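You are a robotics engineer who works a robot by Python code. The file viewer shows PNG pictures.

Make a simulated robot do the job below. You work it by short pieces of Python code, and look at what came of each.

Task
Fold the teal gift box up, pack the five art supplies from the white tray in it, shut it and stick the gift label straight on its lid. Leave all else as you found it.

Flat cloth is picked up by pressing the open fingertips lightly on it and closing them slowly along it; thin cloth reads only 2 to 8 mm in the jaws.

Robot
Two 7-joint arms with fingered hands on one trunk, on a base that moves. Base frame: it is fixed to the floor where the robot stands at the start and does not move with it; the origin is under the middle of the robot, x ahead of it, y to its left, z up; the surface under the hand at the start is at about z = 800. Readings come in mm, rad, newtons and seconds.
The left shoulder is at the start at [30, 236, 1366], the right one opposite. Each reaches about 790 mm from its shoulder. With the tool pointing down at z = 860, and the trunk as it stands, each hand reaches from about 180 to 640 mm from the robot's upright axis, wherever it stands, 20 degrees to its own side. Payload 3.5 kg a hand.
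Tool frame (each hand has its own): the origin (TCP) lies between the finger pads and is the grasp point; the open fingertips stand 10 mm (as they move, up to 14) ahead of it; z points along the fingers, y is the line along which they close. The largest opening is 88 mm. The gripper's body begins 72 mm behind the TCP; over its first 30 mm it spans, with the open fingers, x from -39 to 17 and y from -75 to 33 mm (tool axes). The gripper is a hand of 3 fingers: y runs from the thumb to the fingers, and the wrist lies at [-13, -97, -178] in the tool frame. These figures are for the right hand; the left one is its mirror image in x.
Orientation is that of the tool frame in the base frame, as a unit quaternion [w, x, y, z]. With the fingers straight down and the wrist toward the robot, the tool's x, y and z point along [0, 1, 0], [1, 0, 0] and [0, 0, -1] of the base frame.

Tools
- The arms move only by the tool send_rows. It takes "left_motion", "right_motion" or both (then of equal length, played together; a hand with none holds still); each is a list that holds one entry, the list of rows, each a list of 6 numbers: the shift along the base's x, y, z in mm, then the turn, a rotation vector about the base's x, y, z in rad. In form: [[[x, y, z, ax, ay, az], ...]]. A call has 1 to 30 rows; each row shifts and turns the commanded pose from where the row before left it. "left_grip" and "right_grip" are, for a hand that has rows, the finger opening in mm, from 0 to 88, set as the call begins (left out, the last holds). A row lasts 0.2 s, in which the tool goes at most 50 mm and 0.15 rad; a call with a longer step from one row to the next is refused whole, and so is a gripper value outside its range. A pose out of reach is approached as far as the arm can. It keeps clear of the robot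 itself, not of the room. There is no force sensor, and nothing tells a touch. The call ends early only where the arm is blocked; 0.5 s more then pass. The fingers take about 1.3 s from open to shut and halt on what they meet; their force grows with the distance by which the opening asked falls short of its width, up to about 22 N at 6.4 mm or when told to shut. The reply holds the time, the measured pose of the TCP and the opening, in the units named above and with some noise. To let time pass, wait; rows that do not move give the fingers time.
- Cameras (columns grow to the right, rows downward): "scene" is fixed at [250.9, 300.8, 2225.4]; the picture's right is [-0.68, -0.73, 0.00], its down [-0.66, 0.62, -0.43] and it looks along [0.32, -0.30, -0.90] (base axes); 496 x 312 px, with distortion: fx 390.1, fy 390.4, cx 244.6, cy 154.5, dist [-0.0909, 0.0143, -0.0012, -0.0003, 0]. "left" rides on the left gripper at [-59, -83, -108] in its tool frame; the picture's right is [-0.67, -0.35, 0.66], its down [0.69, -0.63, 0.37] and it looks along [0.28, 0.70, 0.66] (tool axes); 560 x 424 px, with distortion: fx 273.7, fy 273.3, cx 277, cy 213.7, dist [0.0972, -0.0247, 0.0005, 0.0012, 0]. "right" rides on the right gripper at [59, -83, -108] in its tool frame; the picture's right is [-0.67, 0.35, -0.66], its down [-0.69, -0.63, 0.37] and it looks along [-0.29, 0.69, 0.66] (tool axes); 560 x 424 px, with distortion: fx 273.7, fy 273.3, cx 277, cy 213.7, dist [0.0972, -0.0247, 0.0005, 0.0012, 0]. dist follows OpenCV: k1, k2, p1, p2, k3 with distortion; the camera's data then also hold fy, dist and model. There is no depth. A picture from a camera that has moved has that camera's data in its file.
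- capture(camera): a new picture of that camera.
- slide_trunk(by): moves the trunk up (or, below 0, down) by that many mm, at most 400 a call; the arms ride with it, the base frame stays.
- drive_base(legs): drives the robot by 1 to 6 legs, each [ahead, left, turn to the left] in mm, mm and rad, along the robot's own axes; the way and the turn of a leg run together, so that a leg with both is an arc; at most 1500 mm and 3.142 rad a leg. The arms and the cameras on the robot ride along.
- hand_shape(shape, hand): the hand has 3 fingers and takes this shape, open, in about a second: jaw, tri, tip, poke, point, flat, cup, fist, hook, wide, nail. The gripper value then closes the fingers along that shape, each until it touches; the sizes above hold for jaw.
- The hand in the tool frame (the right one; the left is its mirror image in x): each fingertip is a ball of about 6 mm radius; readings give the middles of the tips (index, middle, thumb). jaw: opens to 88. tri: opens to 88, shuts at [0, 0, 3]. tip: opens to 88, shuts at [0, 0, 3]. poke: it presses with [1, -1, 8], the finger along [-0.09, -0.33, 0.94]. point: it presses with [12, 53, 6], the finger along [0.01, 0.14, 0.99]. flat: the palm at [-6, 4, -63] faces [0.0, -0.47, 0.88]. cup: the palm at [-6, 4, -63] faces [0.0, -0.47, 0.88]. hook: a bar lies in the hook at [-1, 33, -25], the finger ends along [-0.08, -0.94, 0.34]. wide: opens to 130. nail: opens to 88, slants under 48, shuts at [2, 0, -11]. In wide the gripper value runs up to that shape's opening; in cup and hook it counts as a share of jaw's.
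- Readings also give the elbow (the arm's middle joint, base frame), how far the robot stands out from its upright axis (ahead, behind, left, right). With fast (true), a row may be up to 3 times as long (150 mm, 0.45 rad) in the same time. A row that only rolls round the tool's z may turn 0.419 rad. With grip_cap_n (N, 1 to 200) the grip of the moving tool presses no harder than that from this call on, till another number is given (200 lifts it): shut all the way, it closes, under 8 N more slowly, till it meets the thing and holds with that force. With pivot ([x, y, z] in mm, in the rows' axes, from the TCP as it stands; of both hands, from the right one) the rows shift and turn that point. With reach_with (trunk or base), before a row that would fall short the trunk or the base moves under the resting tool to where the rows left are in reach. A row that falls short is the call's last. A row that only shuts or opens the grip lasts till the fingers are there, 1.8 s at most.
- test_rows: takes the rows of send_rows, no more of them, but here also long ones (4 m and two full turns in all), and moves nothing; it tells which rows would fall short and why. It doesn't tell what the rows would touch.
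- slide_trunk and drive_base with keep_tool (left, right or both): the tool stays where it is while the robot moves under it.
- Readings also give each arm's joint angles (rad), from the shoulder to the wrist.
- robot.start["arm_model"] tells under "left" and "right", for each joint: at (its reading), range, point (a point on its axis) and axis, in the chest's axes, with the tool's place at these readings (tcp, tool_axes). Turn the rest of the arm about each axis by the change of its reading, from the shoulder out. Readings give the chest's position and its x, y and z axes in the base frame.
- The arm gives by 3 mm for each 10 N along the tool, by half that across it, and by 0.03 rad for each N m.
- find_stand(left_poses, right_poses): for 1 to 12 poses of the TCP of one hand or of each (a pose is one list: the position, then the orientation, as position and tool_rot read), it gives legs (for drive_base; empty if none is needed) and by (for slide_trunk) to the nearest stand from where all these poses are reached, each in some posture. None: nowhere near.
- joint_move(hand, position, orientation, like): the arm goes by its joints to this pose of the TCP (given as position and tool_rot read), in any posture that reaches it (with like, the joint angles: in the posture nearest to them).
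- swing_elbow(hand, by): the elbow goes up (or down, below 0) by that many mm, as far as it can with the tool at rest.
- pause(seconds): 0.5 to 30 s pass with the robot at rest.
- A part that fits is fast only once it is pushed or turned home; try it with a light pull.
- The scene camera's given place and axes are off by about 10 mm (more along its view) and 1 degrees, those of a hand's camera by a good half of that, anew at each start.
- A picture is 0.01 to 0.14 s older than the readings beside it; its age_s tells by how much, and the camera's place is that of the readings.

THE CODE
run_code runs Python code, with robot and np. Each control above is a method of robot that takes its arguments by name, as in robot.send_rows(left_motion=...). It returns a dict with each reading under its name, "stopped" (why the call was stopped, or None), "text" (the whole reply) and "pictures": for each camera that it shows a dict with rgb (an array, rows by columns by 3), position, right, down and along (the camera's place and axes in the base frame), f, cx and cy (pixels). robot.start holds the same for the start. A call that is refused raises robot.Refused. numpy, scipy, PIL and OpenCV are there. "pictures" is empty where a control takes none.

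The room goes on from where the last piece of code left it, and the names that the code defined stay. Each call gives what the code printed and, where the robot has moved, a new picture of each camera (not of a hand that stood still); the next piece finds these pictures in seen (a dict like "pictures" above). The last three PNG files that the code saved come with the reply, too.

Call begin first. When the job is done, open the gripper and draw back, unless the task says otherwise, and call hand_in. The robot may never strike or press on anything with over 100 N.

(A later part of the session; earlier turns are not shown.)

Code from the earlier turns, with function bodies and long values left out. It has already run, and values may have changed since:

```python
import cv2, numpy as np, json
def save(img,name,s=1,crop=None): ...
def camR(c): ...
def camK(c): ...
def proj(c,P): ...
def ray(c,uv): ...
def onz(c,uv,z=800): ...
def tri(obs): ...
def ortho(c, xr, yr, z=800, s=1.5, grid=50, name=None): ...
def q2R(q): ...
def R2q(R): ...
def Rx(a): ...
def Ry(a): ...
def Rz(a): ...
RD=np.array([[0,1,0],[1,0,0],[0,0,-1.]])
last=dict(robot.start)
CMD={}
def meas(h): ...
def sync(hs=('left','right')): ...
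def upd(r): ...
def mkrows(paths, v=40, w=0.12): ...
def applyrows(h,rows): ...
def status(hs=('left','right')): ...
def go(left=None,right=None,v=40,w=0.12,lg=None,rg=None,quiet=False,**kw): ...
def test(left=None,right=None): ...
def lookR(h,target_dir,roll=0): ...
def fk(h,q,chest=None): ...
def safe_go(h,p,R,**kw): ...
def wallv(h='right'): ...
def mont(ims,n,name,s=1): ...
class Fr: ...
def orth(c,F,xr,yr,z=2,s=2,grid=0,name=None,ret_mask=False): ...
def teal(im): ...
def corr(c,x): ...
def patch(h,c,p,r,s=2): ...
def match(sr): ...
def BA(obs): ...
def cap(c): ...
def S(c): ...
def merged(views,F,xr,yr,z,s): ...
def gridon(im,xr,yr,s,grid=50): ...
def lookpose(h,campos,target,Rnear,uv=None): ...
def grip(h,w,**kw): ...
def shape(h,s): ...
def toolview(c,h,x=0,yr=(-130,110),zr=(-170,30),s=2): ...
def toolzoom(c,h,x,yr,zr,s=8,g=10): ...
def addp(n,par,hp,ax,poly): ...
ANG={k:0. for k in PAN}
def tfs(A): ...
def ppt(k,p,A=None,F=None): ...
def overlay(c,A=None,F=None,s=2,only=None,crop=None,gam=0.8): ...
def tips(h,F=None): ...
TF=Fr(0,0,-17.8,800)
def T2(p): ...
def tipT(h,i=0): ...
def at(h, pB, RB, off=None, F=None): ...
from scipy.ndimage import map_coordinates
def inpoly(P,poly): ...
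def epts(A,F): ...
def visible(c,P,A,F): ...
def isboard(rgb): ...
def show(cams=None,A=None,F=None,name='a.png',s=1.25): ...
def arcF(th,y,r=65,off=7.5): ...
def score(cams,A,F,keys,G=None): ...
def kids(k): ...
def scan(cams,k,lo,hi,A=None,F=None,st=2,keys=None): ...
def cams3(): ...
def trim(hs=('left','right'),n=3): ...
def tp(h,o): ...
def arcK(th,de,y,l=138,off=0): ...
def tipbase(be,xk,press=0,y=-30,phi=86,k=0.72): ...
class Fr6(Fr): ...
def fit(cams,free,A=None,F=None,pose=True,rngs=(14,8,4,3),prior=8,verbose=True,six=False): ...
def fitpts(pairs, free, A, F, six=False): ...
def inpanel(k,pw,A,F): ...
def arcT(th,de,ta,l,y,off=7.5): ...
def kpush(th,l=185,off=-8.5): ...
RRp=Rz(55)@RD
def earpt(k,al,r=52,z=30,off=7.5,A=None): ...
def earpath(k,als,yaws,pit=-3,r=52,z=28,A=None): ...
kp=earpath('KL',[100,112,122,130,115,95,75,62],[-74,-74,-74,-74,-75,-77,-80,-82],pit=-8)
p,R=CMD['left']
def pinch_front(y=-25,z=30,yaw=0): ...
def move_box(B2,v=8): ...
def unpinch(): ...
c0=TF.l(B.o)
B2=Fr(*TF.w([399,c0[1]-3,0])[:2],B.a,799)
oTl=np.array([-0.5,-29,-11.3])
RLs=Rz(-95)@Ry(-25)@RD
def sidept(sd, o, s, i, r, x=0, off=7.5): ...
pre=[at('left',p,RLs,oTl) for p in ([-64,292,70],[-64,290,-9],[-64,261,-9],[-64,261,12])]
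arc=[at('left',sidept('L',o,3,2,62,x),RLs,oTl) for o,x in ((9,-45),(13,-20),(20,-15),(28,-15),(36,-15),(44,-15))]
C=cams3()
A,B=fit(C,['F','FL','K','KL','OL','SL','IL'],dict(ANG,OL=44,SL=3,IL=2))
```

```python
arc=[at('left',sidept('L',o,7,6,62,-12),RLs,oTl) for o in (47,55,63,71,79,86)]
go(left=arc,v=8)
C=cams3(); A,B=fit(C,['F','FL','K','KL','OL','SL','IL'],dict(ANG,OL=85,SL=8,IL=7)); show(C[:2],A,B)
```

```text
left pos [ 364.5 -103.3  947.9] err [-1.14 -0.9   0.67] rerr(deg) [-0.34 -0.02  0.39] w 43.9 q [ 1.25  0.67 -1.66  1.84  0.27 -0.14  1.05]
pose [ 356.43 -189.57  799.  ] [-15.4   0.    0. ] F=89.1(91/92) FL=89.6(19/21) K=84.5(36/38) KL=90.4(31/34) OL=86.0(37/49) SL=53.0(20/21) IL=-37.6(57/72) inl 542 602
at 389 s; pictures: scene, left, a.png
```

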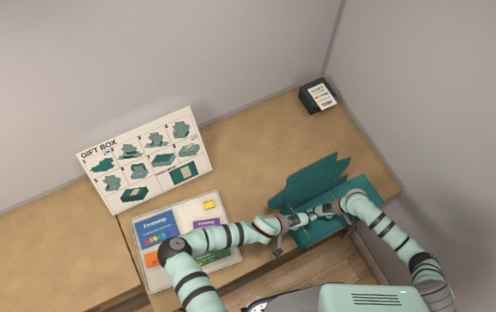

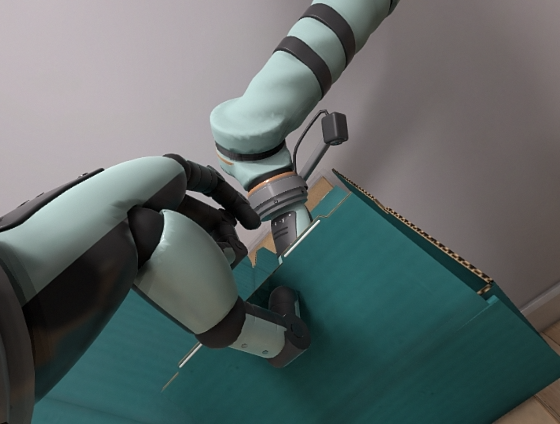

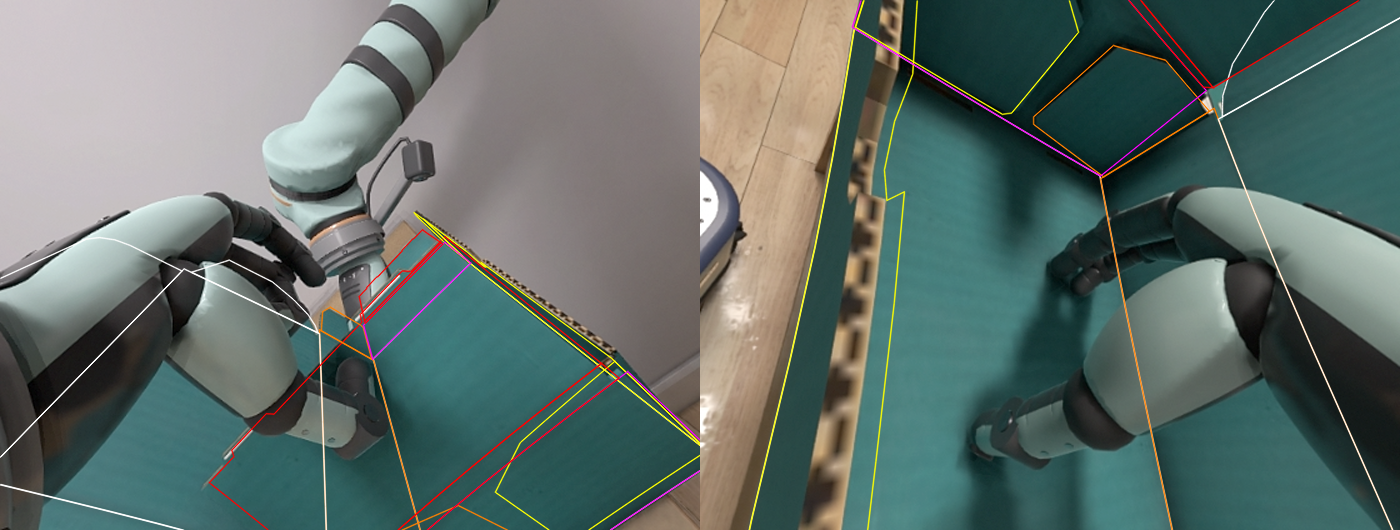

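```python
arc=[at('left',sidept('L',o,4,3,62,-12),RLs,oTl) for o in (80,70,60,50,42,34)]
go(left=arc,v=14,quiet=True)
p,R=CMD['left']; go(left=[(p+B.R@np.array([0,30,5]),R),(p+B.R@np.array([0,45,70]),R)],v=20,quiet=True)
RRp=Rz(65)@RD
go(right=(B.w([0,-5,25]),B.R@Rz(55)@RD),v=10,quiet=True); go(right=(B.w([0,-60,25]),B.R@RRp),v=15,quiet=True); trim()
go(right=(B.w([0,-60,7]),B.R@RRp),v=6)
grip('left',88); shape('left','jaw'); grip('left',88)
C=cams3(); A=scan(C,'OL',25,70,dict(ANG,SL=1,IL=1)); A,B=fit(C,['F','FL','K','KL','OL','IL'],A); show(C[:2],A,B)
```

```text
right pos [ 341.6 -246.2  811.6] err [1.11 1.22 5.6 ] rerr(deg) [ 0.31 -0.48 -0.3 ] w 69.3 q [ 0.35  0.62 -0.42  1.45  1.68 -1.41 -0.74]
left w 83.9 [[0.2, 45.5, 3.3], [8.0, -2.9, -39.4], [-0.2, -49.8, 0.7]]
left jaw None 86.9 [[-4.8, 48.9, 2.1], [9.3, 46.0, 4.0], [-0.2, -49.8, 0.7]]
left w 87.6 [[-4.8, 48.9, 2.1], [8.9, 50.1, 2.9], [-0.2, -49.8, 0.7]]
scan OL [(41.0, np.float64(6.5)), (43.0, np.float64(6.2)), (45.0, np.float64(4.3)), (39.0, np.float64(3.8))]
pose [ 355.58 -191.88  799.  ] [-15.5   0.    0. ] F=87.8(90/117) FL=85.4(46/61) K=84.5(53/56) KL=81.7(59/75) OL=38.2(39/44) IL=9.2(58/63) inl 719 846
at 404 s; pictures: scene, right, left, a.png
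```

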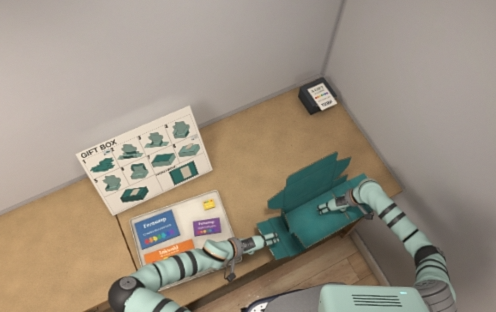

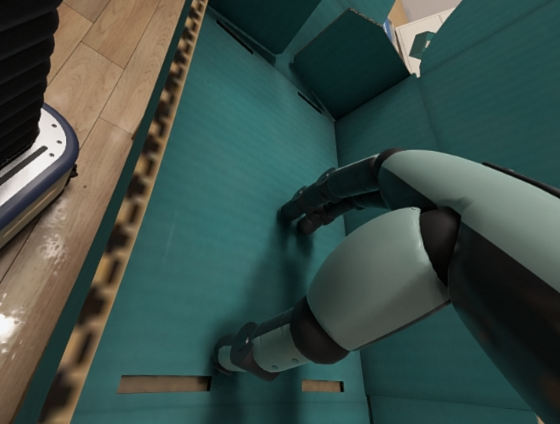

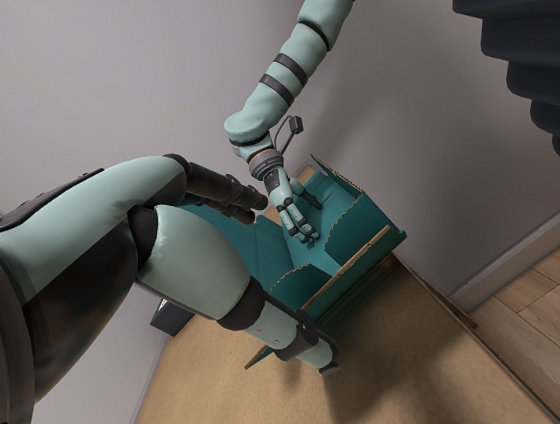

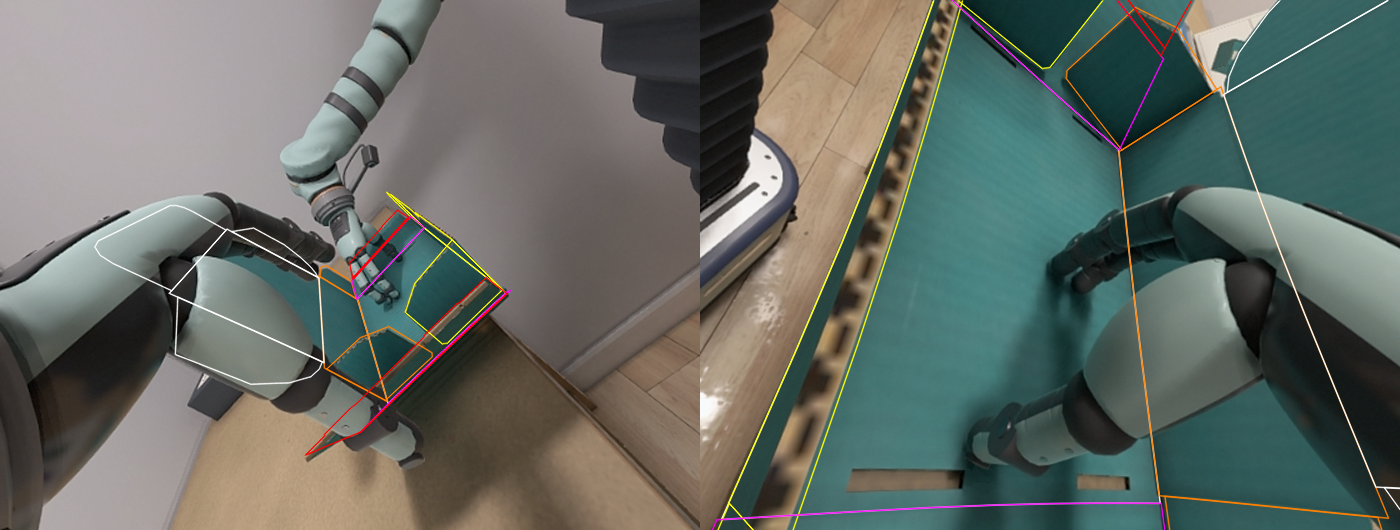

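```python
ANG.update(F=87,FL=85,K=85,KL=82,OL=39,SL=5,IL=5)
grip('left',24); oTh=np.array([0,-18.,3]); print(last['left_fingertips'])
def thumbpose(o,ph,pit,r=55,off=7.5,x=-5):
    s=min(ph*0.6,90); return at('left',sidept('L',o,s,ph-s,r,x,off),Rz(-90)@Ry(pit)@RD,oTh)
pre=[thumbpose(39,10,-45,r=100,off=22),thumbpose(39,10,-45,r=58,off=16)]
arc=[thumbpose(o,ph,pit) for o,ph,pit in ((42,11,-45),(52,12,-43),(62,13,-41),(72,14,-39),(82,14,-37),(88,16,-35),(90,25,-33),(90,37,-30),(90,50,-27))]
print(test(left=pre+arc)['text'][:200])
go(left=pre,v=20,quiet=True); go(left=arc,v=8); print(tips('left')[2],sidept('L',90,30,20,55,-5))
C=cams3(); A,B=fit(C,['F','FL','K','KL','OL','IL'],dict(ANG,OL=89,SL=30,IL=20,FL=90,KL=90)); show(C[:2],A,B)
```

```text
left w 22.9 [[-4.7, 18.6, 4.2], [9.2, 17.9, 3.6], [-0.1, -18.7, 2.5]]
[[-4.7, 18.6, 4.2], [9.2, 17.9, 3.6], [-0.1, -18.7, 2.5]]
every row is in reach
left fingertips at the last pose, as now bent (base frame): [[357.0, -147.0, 940.0], [370.0, -151.0, 940.0], [370.0, -116.0, 924.0]]
left pos [ 367.9 -132.5  933.7] err [ 0.9  -0.66 -0.41] rerr(deg) [ 0.03 -0.17  0.03] w 23.5 q [ 1.14  0.58 -1.56  1.74  0.33 -0.2   0.96]
[ -4.74  74.85 124.95] [ -5.    75.59 124.27]
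pose [ 355.57 -191.86  799.  ] [-15.2   0.    0. ] F=90.0(102/106) FL=89.2(16/19) K=83.2(25/32) KL=92.0(32/33) OL=86.2(27/33) IL=25.8(57/71) inl 588 661
at 414 s; pictures: scene, left, a.png
```

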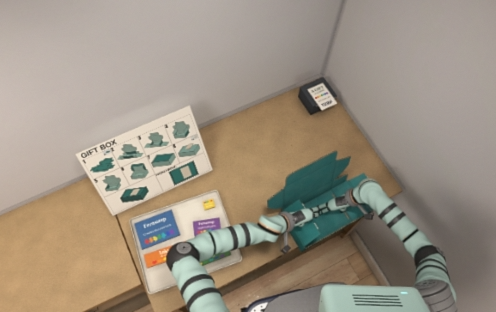

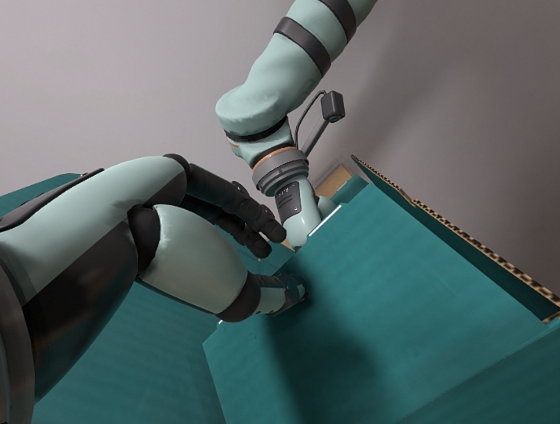

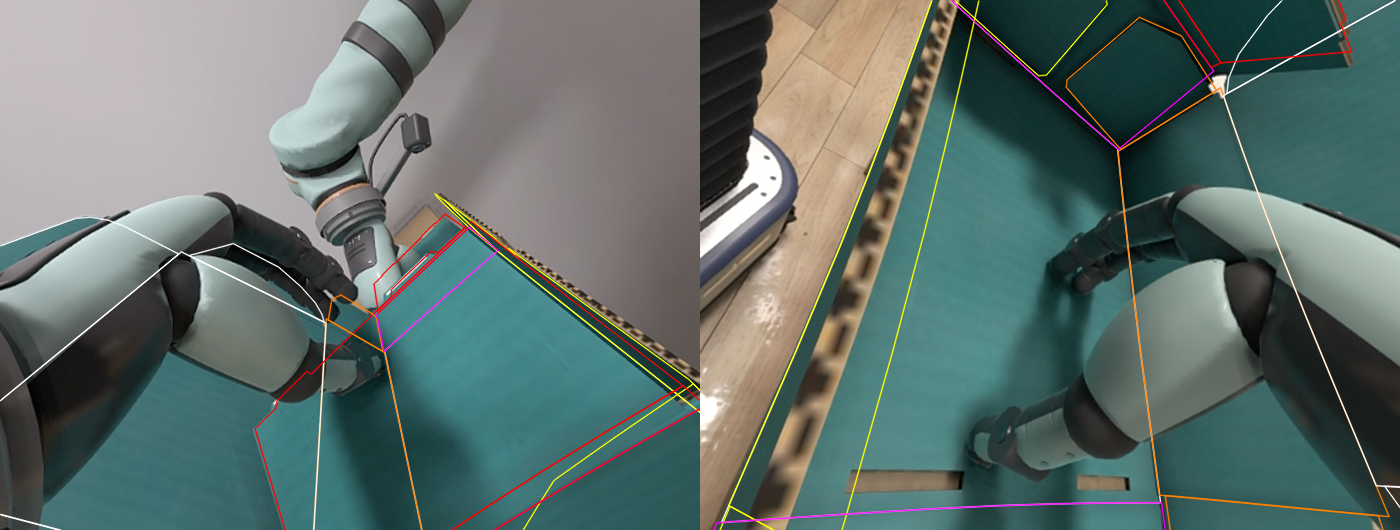

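```python
arc=[thumbpose(89,ph,pit,r) for ph,pit,r in ((62,-24,55),(74,-20,54),(86,-15,50),(92,-10,44),(93,-4,34),(93,0,28))]
go(left=arc,v=6); print(tips('left'))
C=cams3(); A,B=fit(C,['F','FL','K','KL','OL','IL'],dict(ANG,F=85,OL=88,SL=55,IL=38,FL=90,KL=90)); show(C[:2],A,B)
```

```text
left pos [ 366.4 -128.3  890.5] err [-1.68 -1.46  0.62] rerr(deg) [-0.13 -0.1   0.16] w 23.5 q [ 1.67  0.28 -2.08  1.57  0.87 -0.23  1.08]
[[-10.88  45.55  87.32]
 [  3.02  46.29  87.95]
 [ -6.49  84.06  88.57]]
pose [ 358.21 -190.59  799.  ] [-15.2   0.    0. ] F=87.5(120/137) FL=89.7(22/22) K=84.6(37/43) KL=89.2(19/21) OL=85.2(29/40) IL=40.9(50/70) inl 621 716
at 417 s; pictures: scene, left, a.png
```

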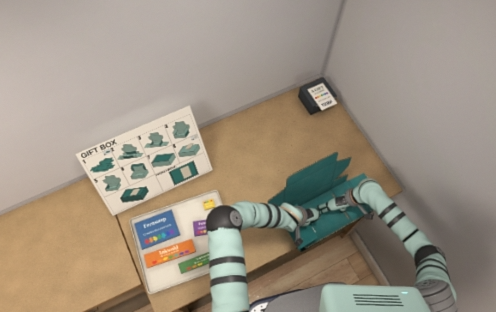

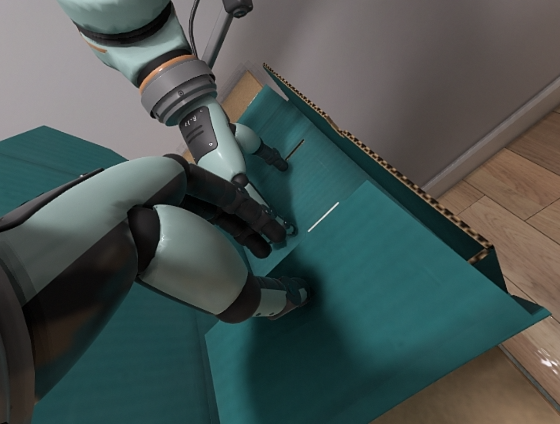

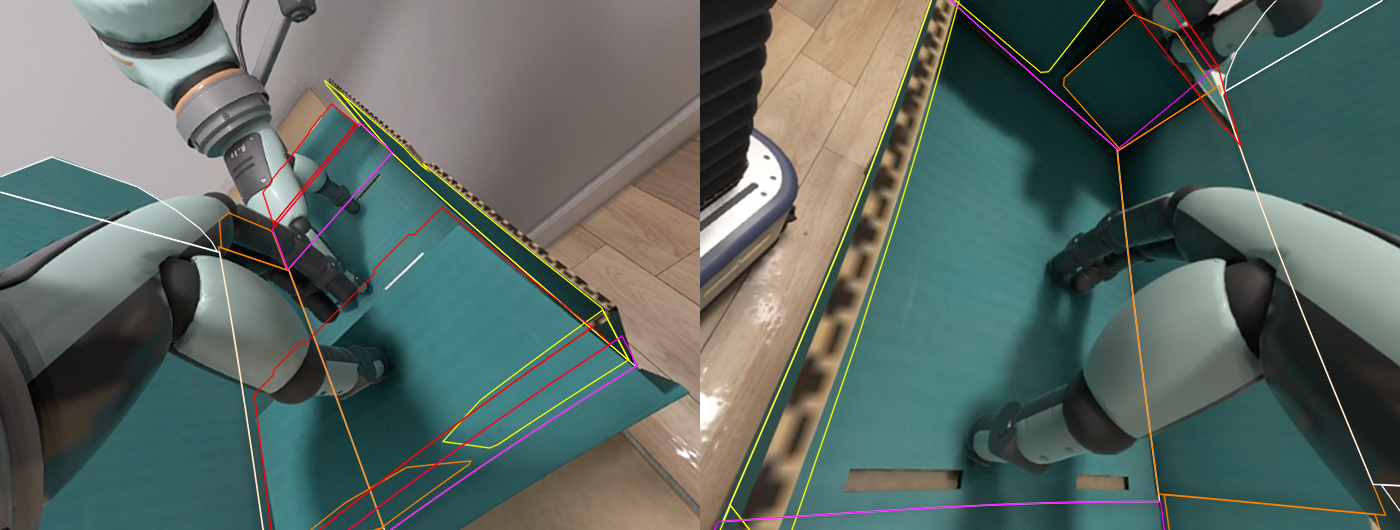

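```python
cl=C[0]
A,Bn=fitpts([(cl,'IL',(-71,272),(369,181)),(cl,'OL',(-77.5,192.3),(551,315)),(cl,'IL',(71,272),(205,334)),(cl,'IL',(-40,274),(324,217)),(cl,'F',(-151.7,113.3),(494,250)),(cl,'F',(-151.7,-113.3),(265,64)),(C[1],'base',(76.8,116),(335,120)),(C[1],'base',(-40,-109.7),(165,383)),(C[1],'base',(40,-109.7),(322,386))],['F','OL','SL','IL'],dict(ANG,F=85,OL=72,SL=60,IL=50,FL=85,KL=83),B)
A,Bn=fit(C,['F','FL','K','KL','OL','IL'],A,Bn,rngs=(6,4,3)); show(C[:2],A,Bn)
for t in tips('left'): print(inpanel('IL',B.w(t),A,Bn))
```

```text
rms 3.371813605845589 {'F': 85.5, 'OL': 73.2, 'SL': 86.7, 'IL': 16.5}
pose [ 358.31 -190.58  799.  ] [-15.2   0.    0. ] F=87.4(125/139) FL=88.7(25/27) K=84.7(39/47) KL=88.5(19/23) OL=72.6(28/37) IL=17.6(44/62) inl 625 726
[-13.2  288.31  -5.99]
[  0.7  287.6   -6.65]
[ -8.82 249.92  -9.3 ]
at 417 s; pictures: a.png
```

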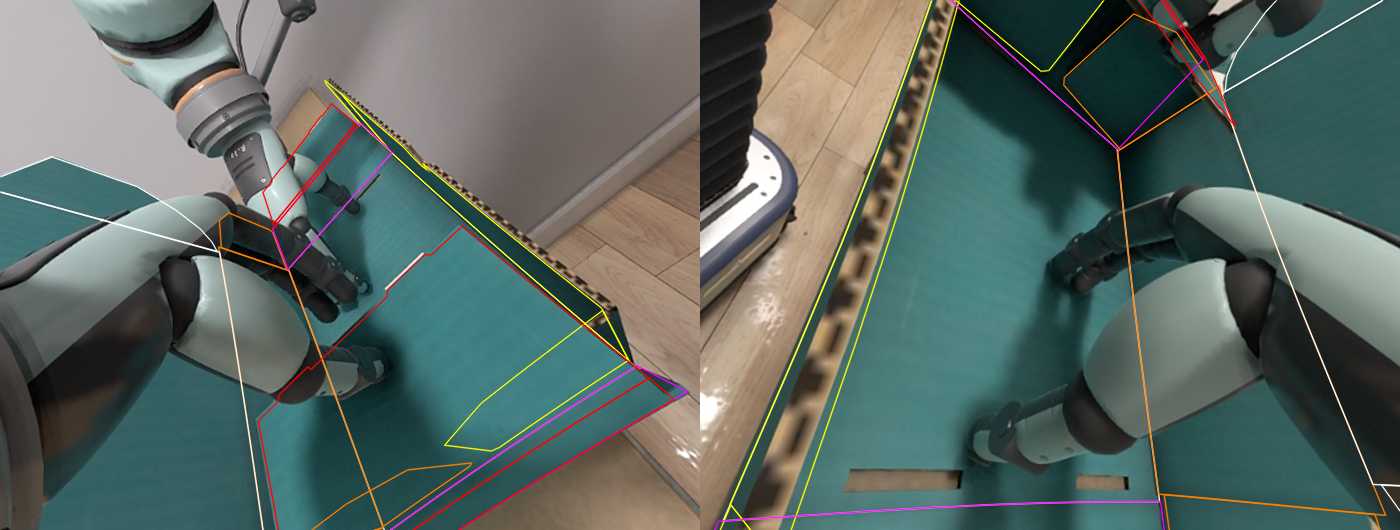

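```python
B=Bn; ANG.update(F=87,K=85,FL=89,KL=89)
def jawo(w):  # finger and thumb ball centres in tool frame for opening w
    return np.array([0,w/2+6.0,3.2]),np.array([0,-w/2-6.6,2.8])
def hp(h,p,pit,off,yaw=None):
    return at(h,p,Rz((-90 if h=='left' else 90) if yaw is None else yaw)@Ry(pit)@RD,off)
X0=-6
pt=np.array([X0,66,89.5])
go(left=hp('left',pt,-6,jawo(24)[1]),v=5,quiet=True)
for w in (16,8,0):
    go(left=hp('left',pt,-6,jawo(w)[1]),lg=w,v=2,quiet=True)
print(tips('left'))
pf=np.array([X0,53.5,88])
go(left=hp('left',pf,14,jawo(0)[0]),v=4,w=0.06,quiet=True); print(tips('left'))
C=cams3(); A,Bn=fit(C,['F','FL','K','KL','OL','IL'],dict(ANG,OL=84,SL=85,IL=8)); show(C[:2],A,Bn)
for t in tips('left'): print(inpanel('IL',B.w(t),A,Bn))
```

```text
[[-12.24  57.89  89.42]
 [  2.77  59.01  89.7 ]
 [ -6.63  62.36  90.85]]
[[-11.41  60.04  90.31]
 [  2.    56.74  88.78]
 [ -4.51  57.29  90.66]]
pose [ 358.19 -190.7   799.  ] [-15.3   0.    0. ] F=87.3(135/142) FL=91.4(24/30) K=85.0(24/28) KL=90.9(17/22) OL=83.0(36/44) IL=10.0(49/66) inl 611 712
[-11.35 257.99  -9.69]
[  2.06 261.23  -8.03]
[ -4.44 260.75  -9.93]
at 426 s; pictures: scene, left, a.png
```

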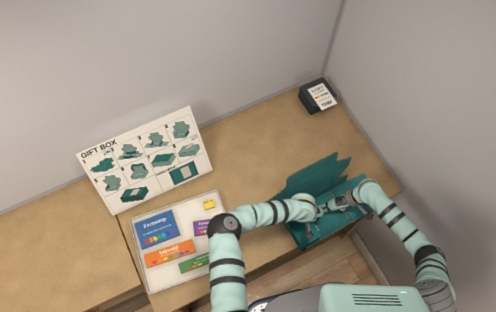

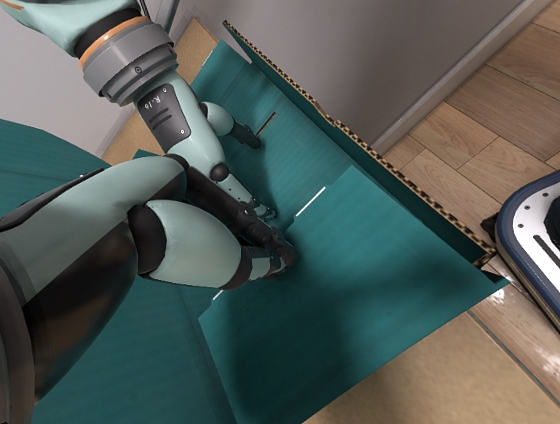

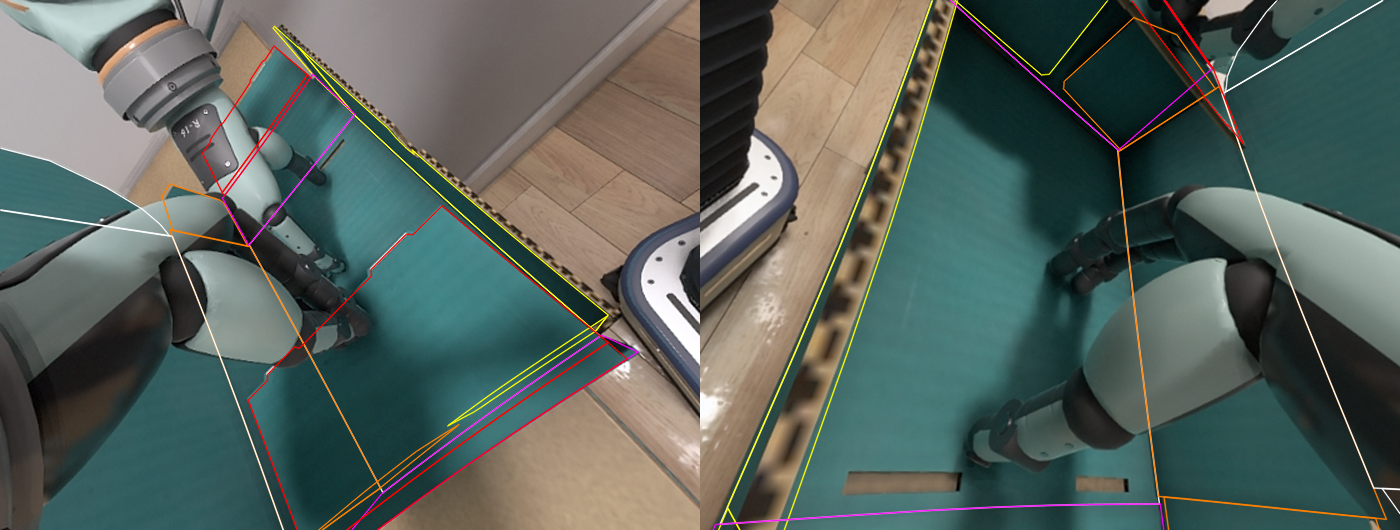

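```python
pf=np.array([X0,54,87])
for w in (8,18,28,40,52,64,78):
    go(left=hp('left',pf,14,jawo(w)[0]),lg=w,v=2.5,quiet=True); print(w,tips('left')[[0,2]].ravel())
C=cams3(); A,Bn=fit(C,['F','FL','K','KL','OL','IL'],dict(ANG,OL=83,SL=85,IL=11)); show(C[:2],A,Bn)
for t in tips('left'): print(inpanel('IL',B.w(t),A,Bn))
```

```text
8 [-12.64  55.18  86.76  -5.67  73.41  92.67]
18 [-12.33  53.63  86.91  -5.88  83.64  93.9 ]
28 [-12.33  50.21  86.99  -7.19  93.    96.87]
40 [-12.55  51.57  88.31  -7.13 105.95 100.89]
52 [-11.04  52.52  86.99  -7.04 118.03 103.68]
64 [-13.25  54.51  87.37  -8.16 129.02 106.42]
78 [-13.45  55.35  87.97  -9.01 143.46 110.33]
pose [ 357.88 -189.15  799.  ] [-15.2   0.    0. ] F=87.8(100/131) FL=90.3(22/27) K=84.9(35/44) KL=90.8(18/21) OL=78.6(16/24) IL=17.2(47/65) inl 595 715
[-12.64 269.38 -10.91]
[  0.96 269.85 -11.55]
[ -8.16 180.98 -32.04]
at 435 s; pictures: scene, left, a.png
```

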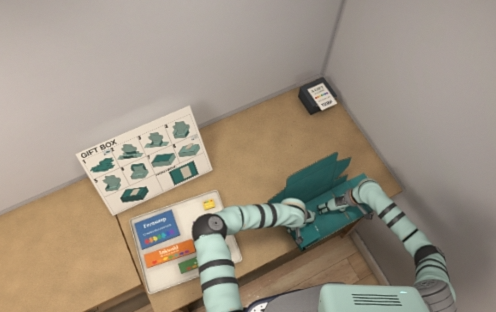

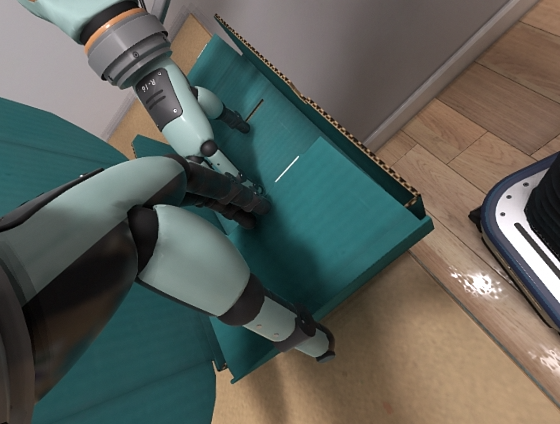

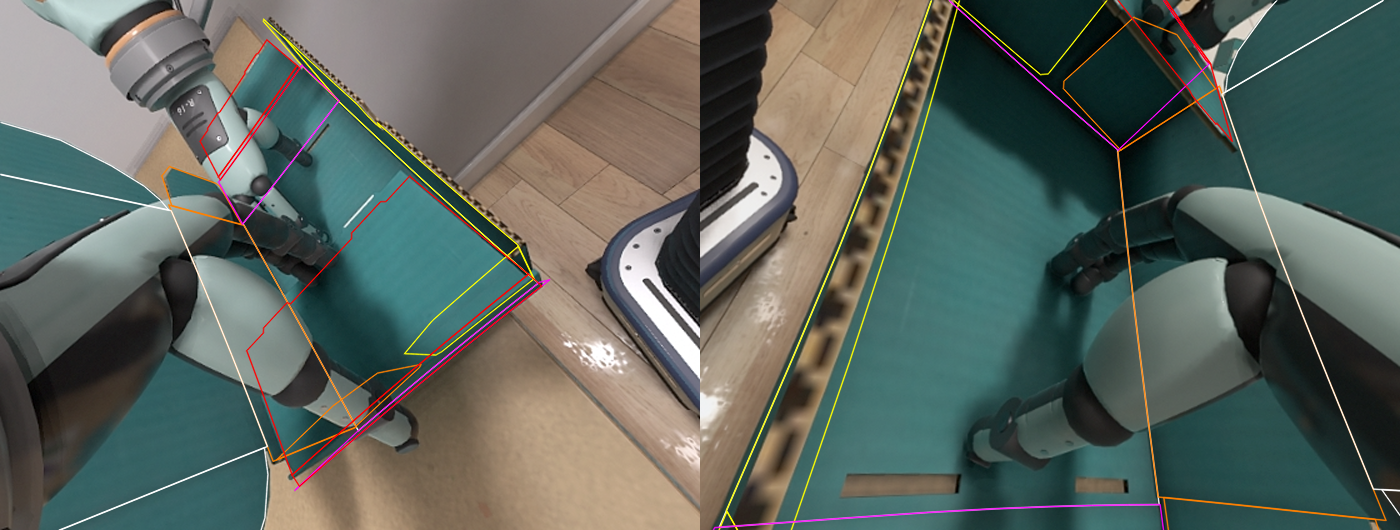

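```python
def straddle(sd,o,ph,r,pit,x=-4):
    h='left' if sd=='L' else 'right'; g=1 if sd=='L' else -1
    pf=sidept(sd,o,88,ph-88,r,x); dv=np.array([0,g*np.cos(np.radians(pit)),np.sin(np.radians(pit))])
    n=np.array([0,g*np.sin(np.radians(o)),-np.cos(np.radians(o))]); d=(7.6-(pf-np.array([0,g*116,1.5]))@n)/(dv@n); w=max(d-12.6,0)
    return hp(h,pf,pit,jawo(w)[0]),float(w),pf
go(left=hp('left',[X0,54,84],-11,jawo(78)[0]),v=5,w=0.06,quiet=True); print(tips('left')[[0,2]].ravel())
for s in [(84,102,62,-11),(86,110,58,-9),(87,120,55,-6),(87,130,52,-4),(88,140,51,-2),(88,150,50,0)]:
    P_,w,pf=straddle('L',*s); go(left=P_,lg=w,v=2.5,w=0.03,quiet=True); print(s,round(w,1),pf,tips('left')[[0,2]].ravel(),last['left_gripper_width'])
C=cams3(); A,Bn=fit(C,['F','FL','K','KL','OL','IL'],dict(ANG,OL=88,SL=88,IL=62)); show(C[:2],A,Bn)
```

```text
[-12.5   55.29  84.09  -7.64 143.74  67.44]
(84, 102, 62, -11) 63.7 [-4.   55.39 79.22] [-10.85  71.02  76.24  -6.97 123.99  67.35] 46.5
(86, 110, 58, -9) 58.5 [-4.   57.34 69.48] [-10.14  59.13  70.1   -5.73 128.83  59.58] 60.0
(87, 120, 55, -6) 52.7 [-4.   61.41 59.95] [-10.09  59.33  60.62  -4.47 127.93  54.33] 52.6
(87, 130, 52, -4) 45.9 [-4.   67.77 52.93] [-10.98  71.33  53.46  -5.44 122.58  51.05] 41.4
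(88, 140, 51, -2) 39.7 [-4.   72.78 45.3 ] [-10.12  73.    45.81  -5.17 122.91  45.03] 38.3
(88, 150, 50, 0) 32.7 [-4.   79.62 39.76] [ -8.76  81.92  40.13  -4.65 122.7   41.25] 31.1
pose [ 358.1  -189.08  799.  ] [-15.1   0.    0. ] F=88.4(91/123) FL=109.1(25/26) K=87.3(46/51) KL=60.1(9/13) OL=90.2(44/51) IL=62.2(61/75) inl 676 781
at 445 s; pictures: scene, left, a.png
```

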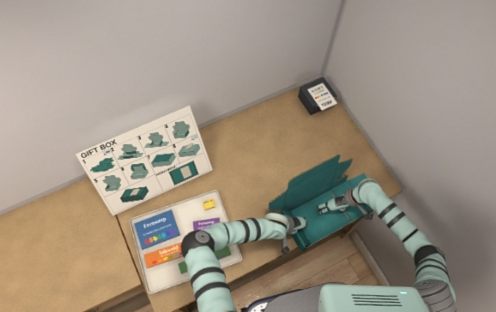

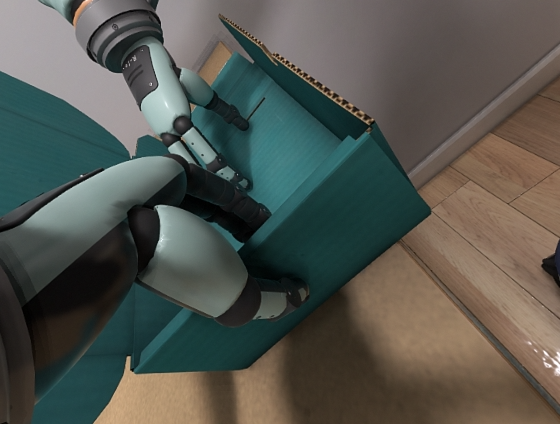

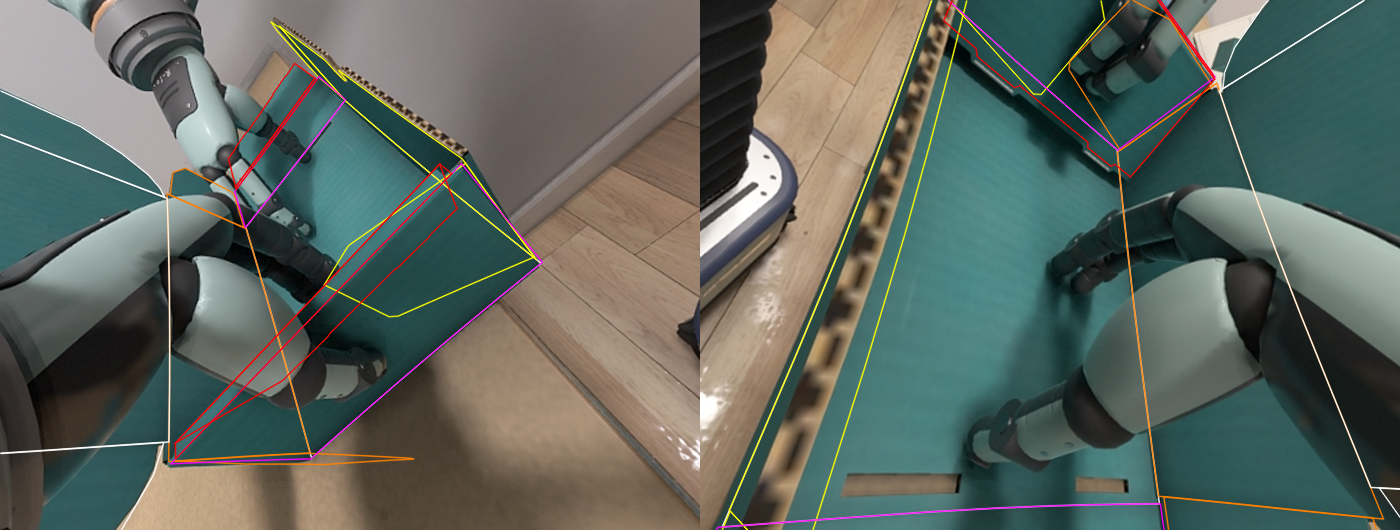

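```python
for s in [(89,160,50,0),(89,168,50,0),(90,175,50,0),(90,180,50,0)]:
    P_,w,pf=straddle('L',*s); go(left=P_,lg=w,v=2.0,w=0.03,quiet=True); print(s,round(w,1),pf,tips('left')[[0,2]].ravel(),last['left_gripper_width'])
c1=cap('right')
grip('left',0); print(tips('left')[[0,2]].ravel())
c2=cap('right'); c3=cap('left')
def zoom(c,crop,s=4,gam=0.55):
    x0,y0,x1,y1=crop; return cv2.resize((255*(c['rgb'][y0:y1,x0:x1]/255.)**gam).astype(np.uint8),None,fx=s,fy=s,interpolation=cv2.INTER_CUBIC)
mont([zoom(c1,(180,0,400,160),3),zoom(c2,(180,0,400,160),3)],2,'a.png')
```

```text
(89, 160, 50, 0) 25.4 [-4.   86.22 34.12] [ -9.55  87.86  36.17  -4.23 122.35  37.41] 24.5
(89, 168, 50, 0) 18.9 [-4.   92.58 31.08] [ -8.73  92.45  34.57  -3.45 122.94  35.01] 21.3
(90, 175, 50, 0) 13.0 [-4.   97.97 28.86] [ -9.74  91.25  34.98  -4.02 121.55  35.12] 19.0
(90, 180, 50, 0) 8.7 [ -4.   102.3   28.02] [ -9.75  91.67  35.06  -3.52 121.06  35.63] 18.9
left w 19.4 [[-5.4, 16.0, 2.6], [8.6, 16.4, 2.7], [-0.1, -13.0, 1.9]]
[ -9.16  92.08  34.96  -3.84 121.08  35.53]
at 449 s; pictures: scene, left, a.png
```

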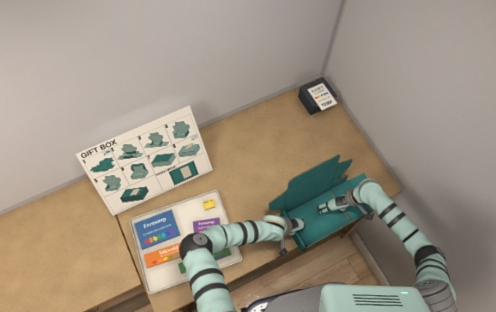

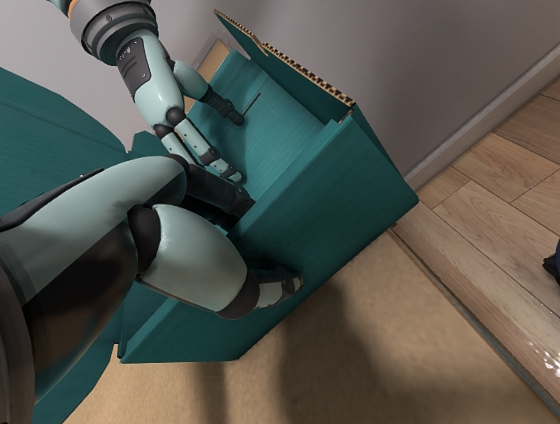

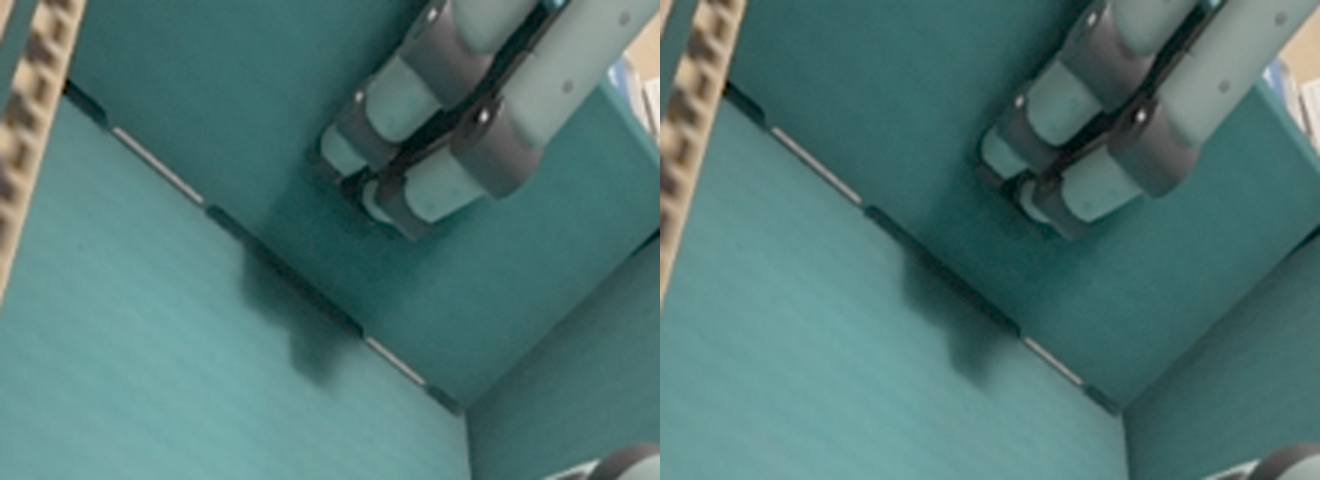

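```python
status()
p,R=CMD['left']
for dz in (4,8,11):
    go(left=(p+[0,0,dz]+B.R@np.array([0,-2,0]),R),v=2,quiet=True); print(dz,meas('left')[0]-CMD['left'][0],tips('left')[[0,2]].ravel(),last['left_gripper_width'])
c2=cap('right'); c3=cap('left')
mont([zoom(c2,(180,0,400,160),3),zoom(c3,(100,90,440,380),1.65,0.7)],2,'a.png')
```

```text
left pos [383.1 -85.3 836.5] err [-0.97 -4.46  6.28] rerr(deg) [-0.37 -0.18 -0.05] w 19.4 q [ 1.23  0.46 -1.75  1.58  1.06 -0.48  0.51]
right pos [ 341.8 -247.1  812.2] err [1.31 0.32 6.2 ] rerr(deg) [ 0.59 -0.71 -0.34] w 70.5 q [ 0.35  0.62 -0.42  1.46  1.68 -1.41 -0.75]
4 [-0.44 -1.93  2.28] [ -8.13  92.36  34.79  -4.01 121.66  35.52] 19.4
8 [-0.44 -2.03 -0.82] [ -8.12  92.28  35.61  -3.95 121.57  36.48] 19.0
11 [-1.04 -0.03 -2.72] [ -9.03  95.26  36.75  -5.05 122.45  37.03] 18.1
at 452 s; pictures: scene, a.png
```

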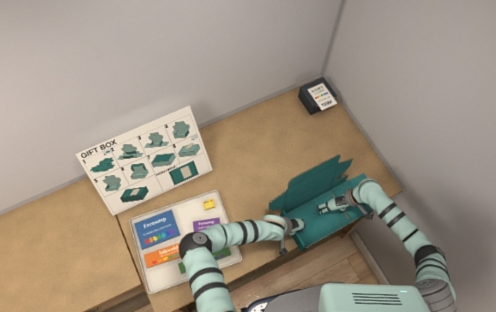

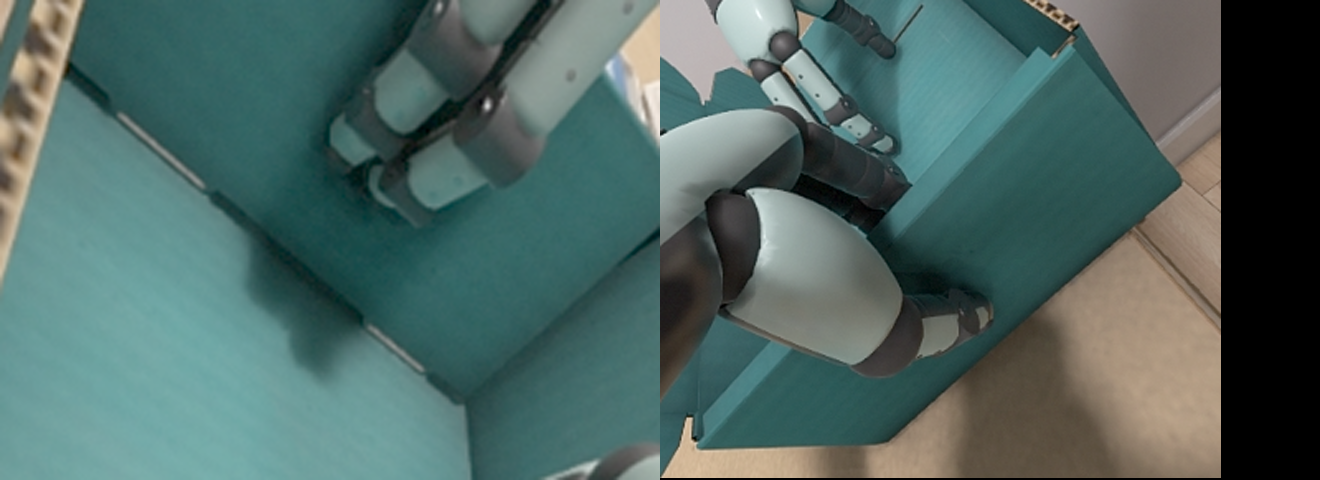

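```python
print('tabs',B.l(onz(c2,[(233.3,50.7),(311.7,115.7)],803.5)))
p,R=meas('left'); CM=CMD['left'][0]
go(left=(CM-[0,0,2.5],CMD['left'][1]),lg=24,v=2,quiet=True); grip('left',24)
print(tips('left')[[0,2]].ravel())
p,R=CMD['left']; go(left=(p-[0,0,16],R),v=3); print(tips('left')[[0,2]].ravel())
c1=cap('right')
grip('left',0); print(tips('left')[[0,2]].ravel())
c2=cap('right')
mont([zoom(c1,(180,0,400,160),3),zoom(c2,(180,0,400,160),3)],2,'a.png')
```

```text
tabs [[-42.52  88.9    4.5 ]
 [ 38.65  89.57   4.5 ]]
left w 25.1 [[-3.7, 17.0, 1.9], [9.6, 17.5, 3.4], [-0.1, -16.0, 2.1]]
[ -9.66  94.46  38.06  -5.97 127.45  37.94]
left pos [382.2 -83.6 824.1] err [-1.34 -0.83  1.38] rerr(deg) [-0.03 -0.23 -0.16] w 25.1 q [ 1.22  0.45 -1.76  1.55  1.06 -0.47  0.49]
[ -8.81  92.91  21.78  -5.12 126.9   23.11]
left w 20.8 [[-5.1, 19.0, 3.1], [9.1, 19.5, 2.3], [0.3, -12.6, 2.2]]
[ -9.98  92.34  21.92  -4.5  123.92  22.94]
at 456 s; pictures: scene, left, a.png
```

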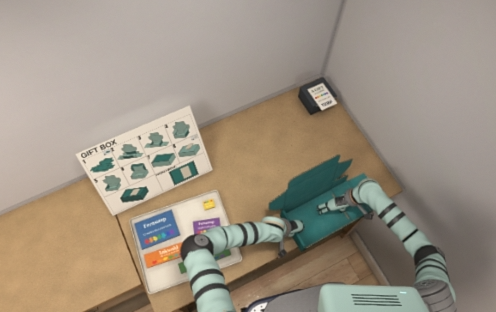

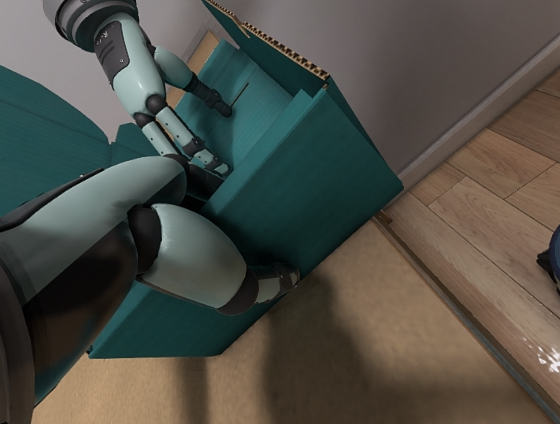

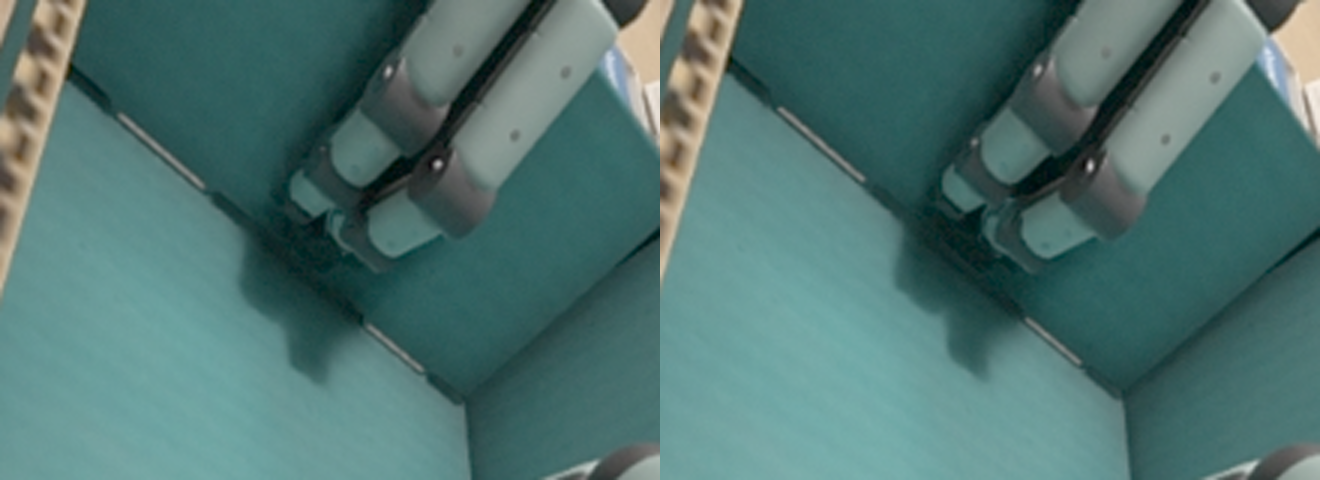

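```python
p0,R0=CMD['left']; pb=B.l(p0); print(pb)
def tabY(c):
    im=c['rgb'].astype(float); out=[]
    for x in (-40,40):
        ys=np.arange(80,115,0.5); v=[]
        for y in ys:
            uv=proj(c,B.w([[x+d,y,3.5] for d in (-6,-3,0,3,6)])); v.append(map_coordinates(im[...,0],[uv[:,1],uv[:,0]],order=1).mean())
        out.append((ys[int(np.argmax(v))],round(max(v))))
    return out
print(tabY(c1),tabY(c2))
for pit,dy,dz in ((-5,2,1),(-10,4,2),(-15,6,3)):
    go(left=hp('left',pb+[0,dy,dz-3],pit,[0,0,3]),v=2,w=0.03,quiet=True); c2=cap('right')
    print(pit,B.R.T@(meas('left')[0]-CMD['left'][0]),tips('left')[[0,2]].ravel(),last['left_gripper_width'],tabY(c2))
mont([zoom(c1,(180,0,400,160),3),zoom(c2,(180,0,400,160),3)],2,'a.png')
```

```text
[ -4.   110.65  23.72]
[(np.float64(91.5), 64), (np.float64(91.0), 56)] [(np.float64(94.5), 63), (np.float64(94.5), 57)]
-5 [-0.29  3.22 -2.3 ] [-10.08 103.99  21.32  -5.   122.04  22.2 ] 15.3 [(np.float64(88.0), 48), (np.float64(80.5), 54)]
-10 [-0.94  1.82 -1.67] [ -9.61 105.63  22.91  -4.45 121.64  22.08] 10.9 [(np.float64(85.0), 52), (np.float64(80.0), 58)]
-15 [-0.49 -0.21 -2.11] [ -8.47 106.33  25.49  -3.19 121.15  22.07] 11.2 [(np.float64(86.0), 44), (np.float64(80.0), 49)]
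at 460 s; pictures: scene, left, a.png
```

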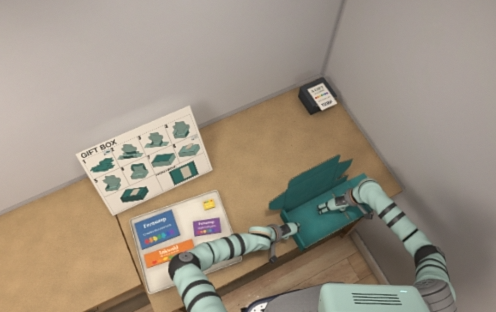

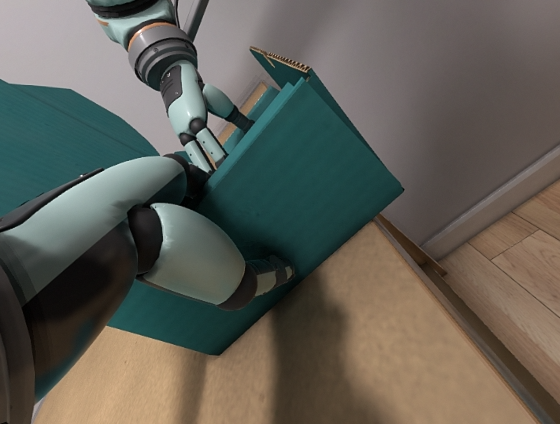

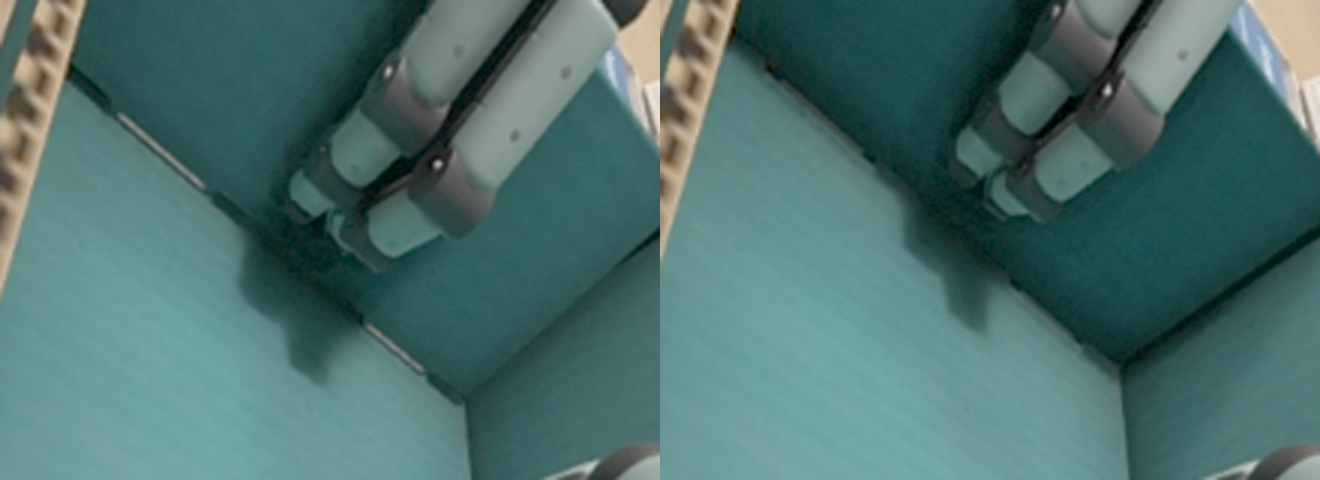

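```python
pb=B.l(meas('left')[0])
go(left=hp('left',[pb[0],113,20],-3,[0,0,3]),v=2,w=0.03,quiet=True)
grip('left',40); upd(robot.pause(seconds=1)); c1=cap('right')
p,R=CMD['left']; go(left=(p+[0,0,95],R),v=20,quiet=True)
C=cams3(); A,B=fit(C,['F','K','D','OL'],dict(ANG,F=88,K=88,OL=90,SL=90,IL=90,FL=90,KL=90),rngs=(8,5,3)); show(C[:2],A,B)
mont([zoom(c1,(180,0,400,160),3),zoom(C[1],(180,0,400,160),3)],2,'b.png')
```

```text
left w 39.3 [[-4.8, 27.0, 2.4], [8.5, 25.9, 3.0], [-0.5, -27.2, 3.6]]
pose [ 357.99 -190.49  799.  ] [-15.5   0.    0. ] F=88.0(131/134) K=86.5(48/54) D=-1.8(12/13) OL=90.5(44/59) inl 683 770
at 466 s; pictures: scene, left, a.png, b.png
```

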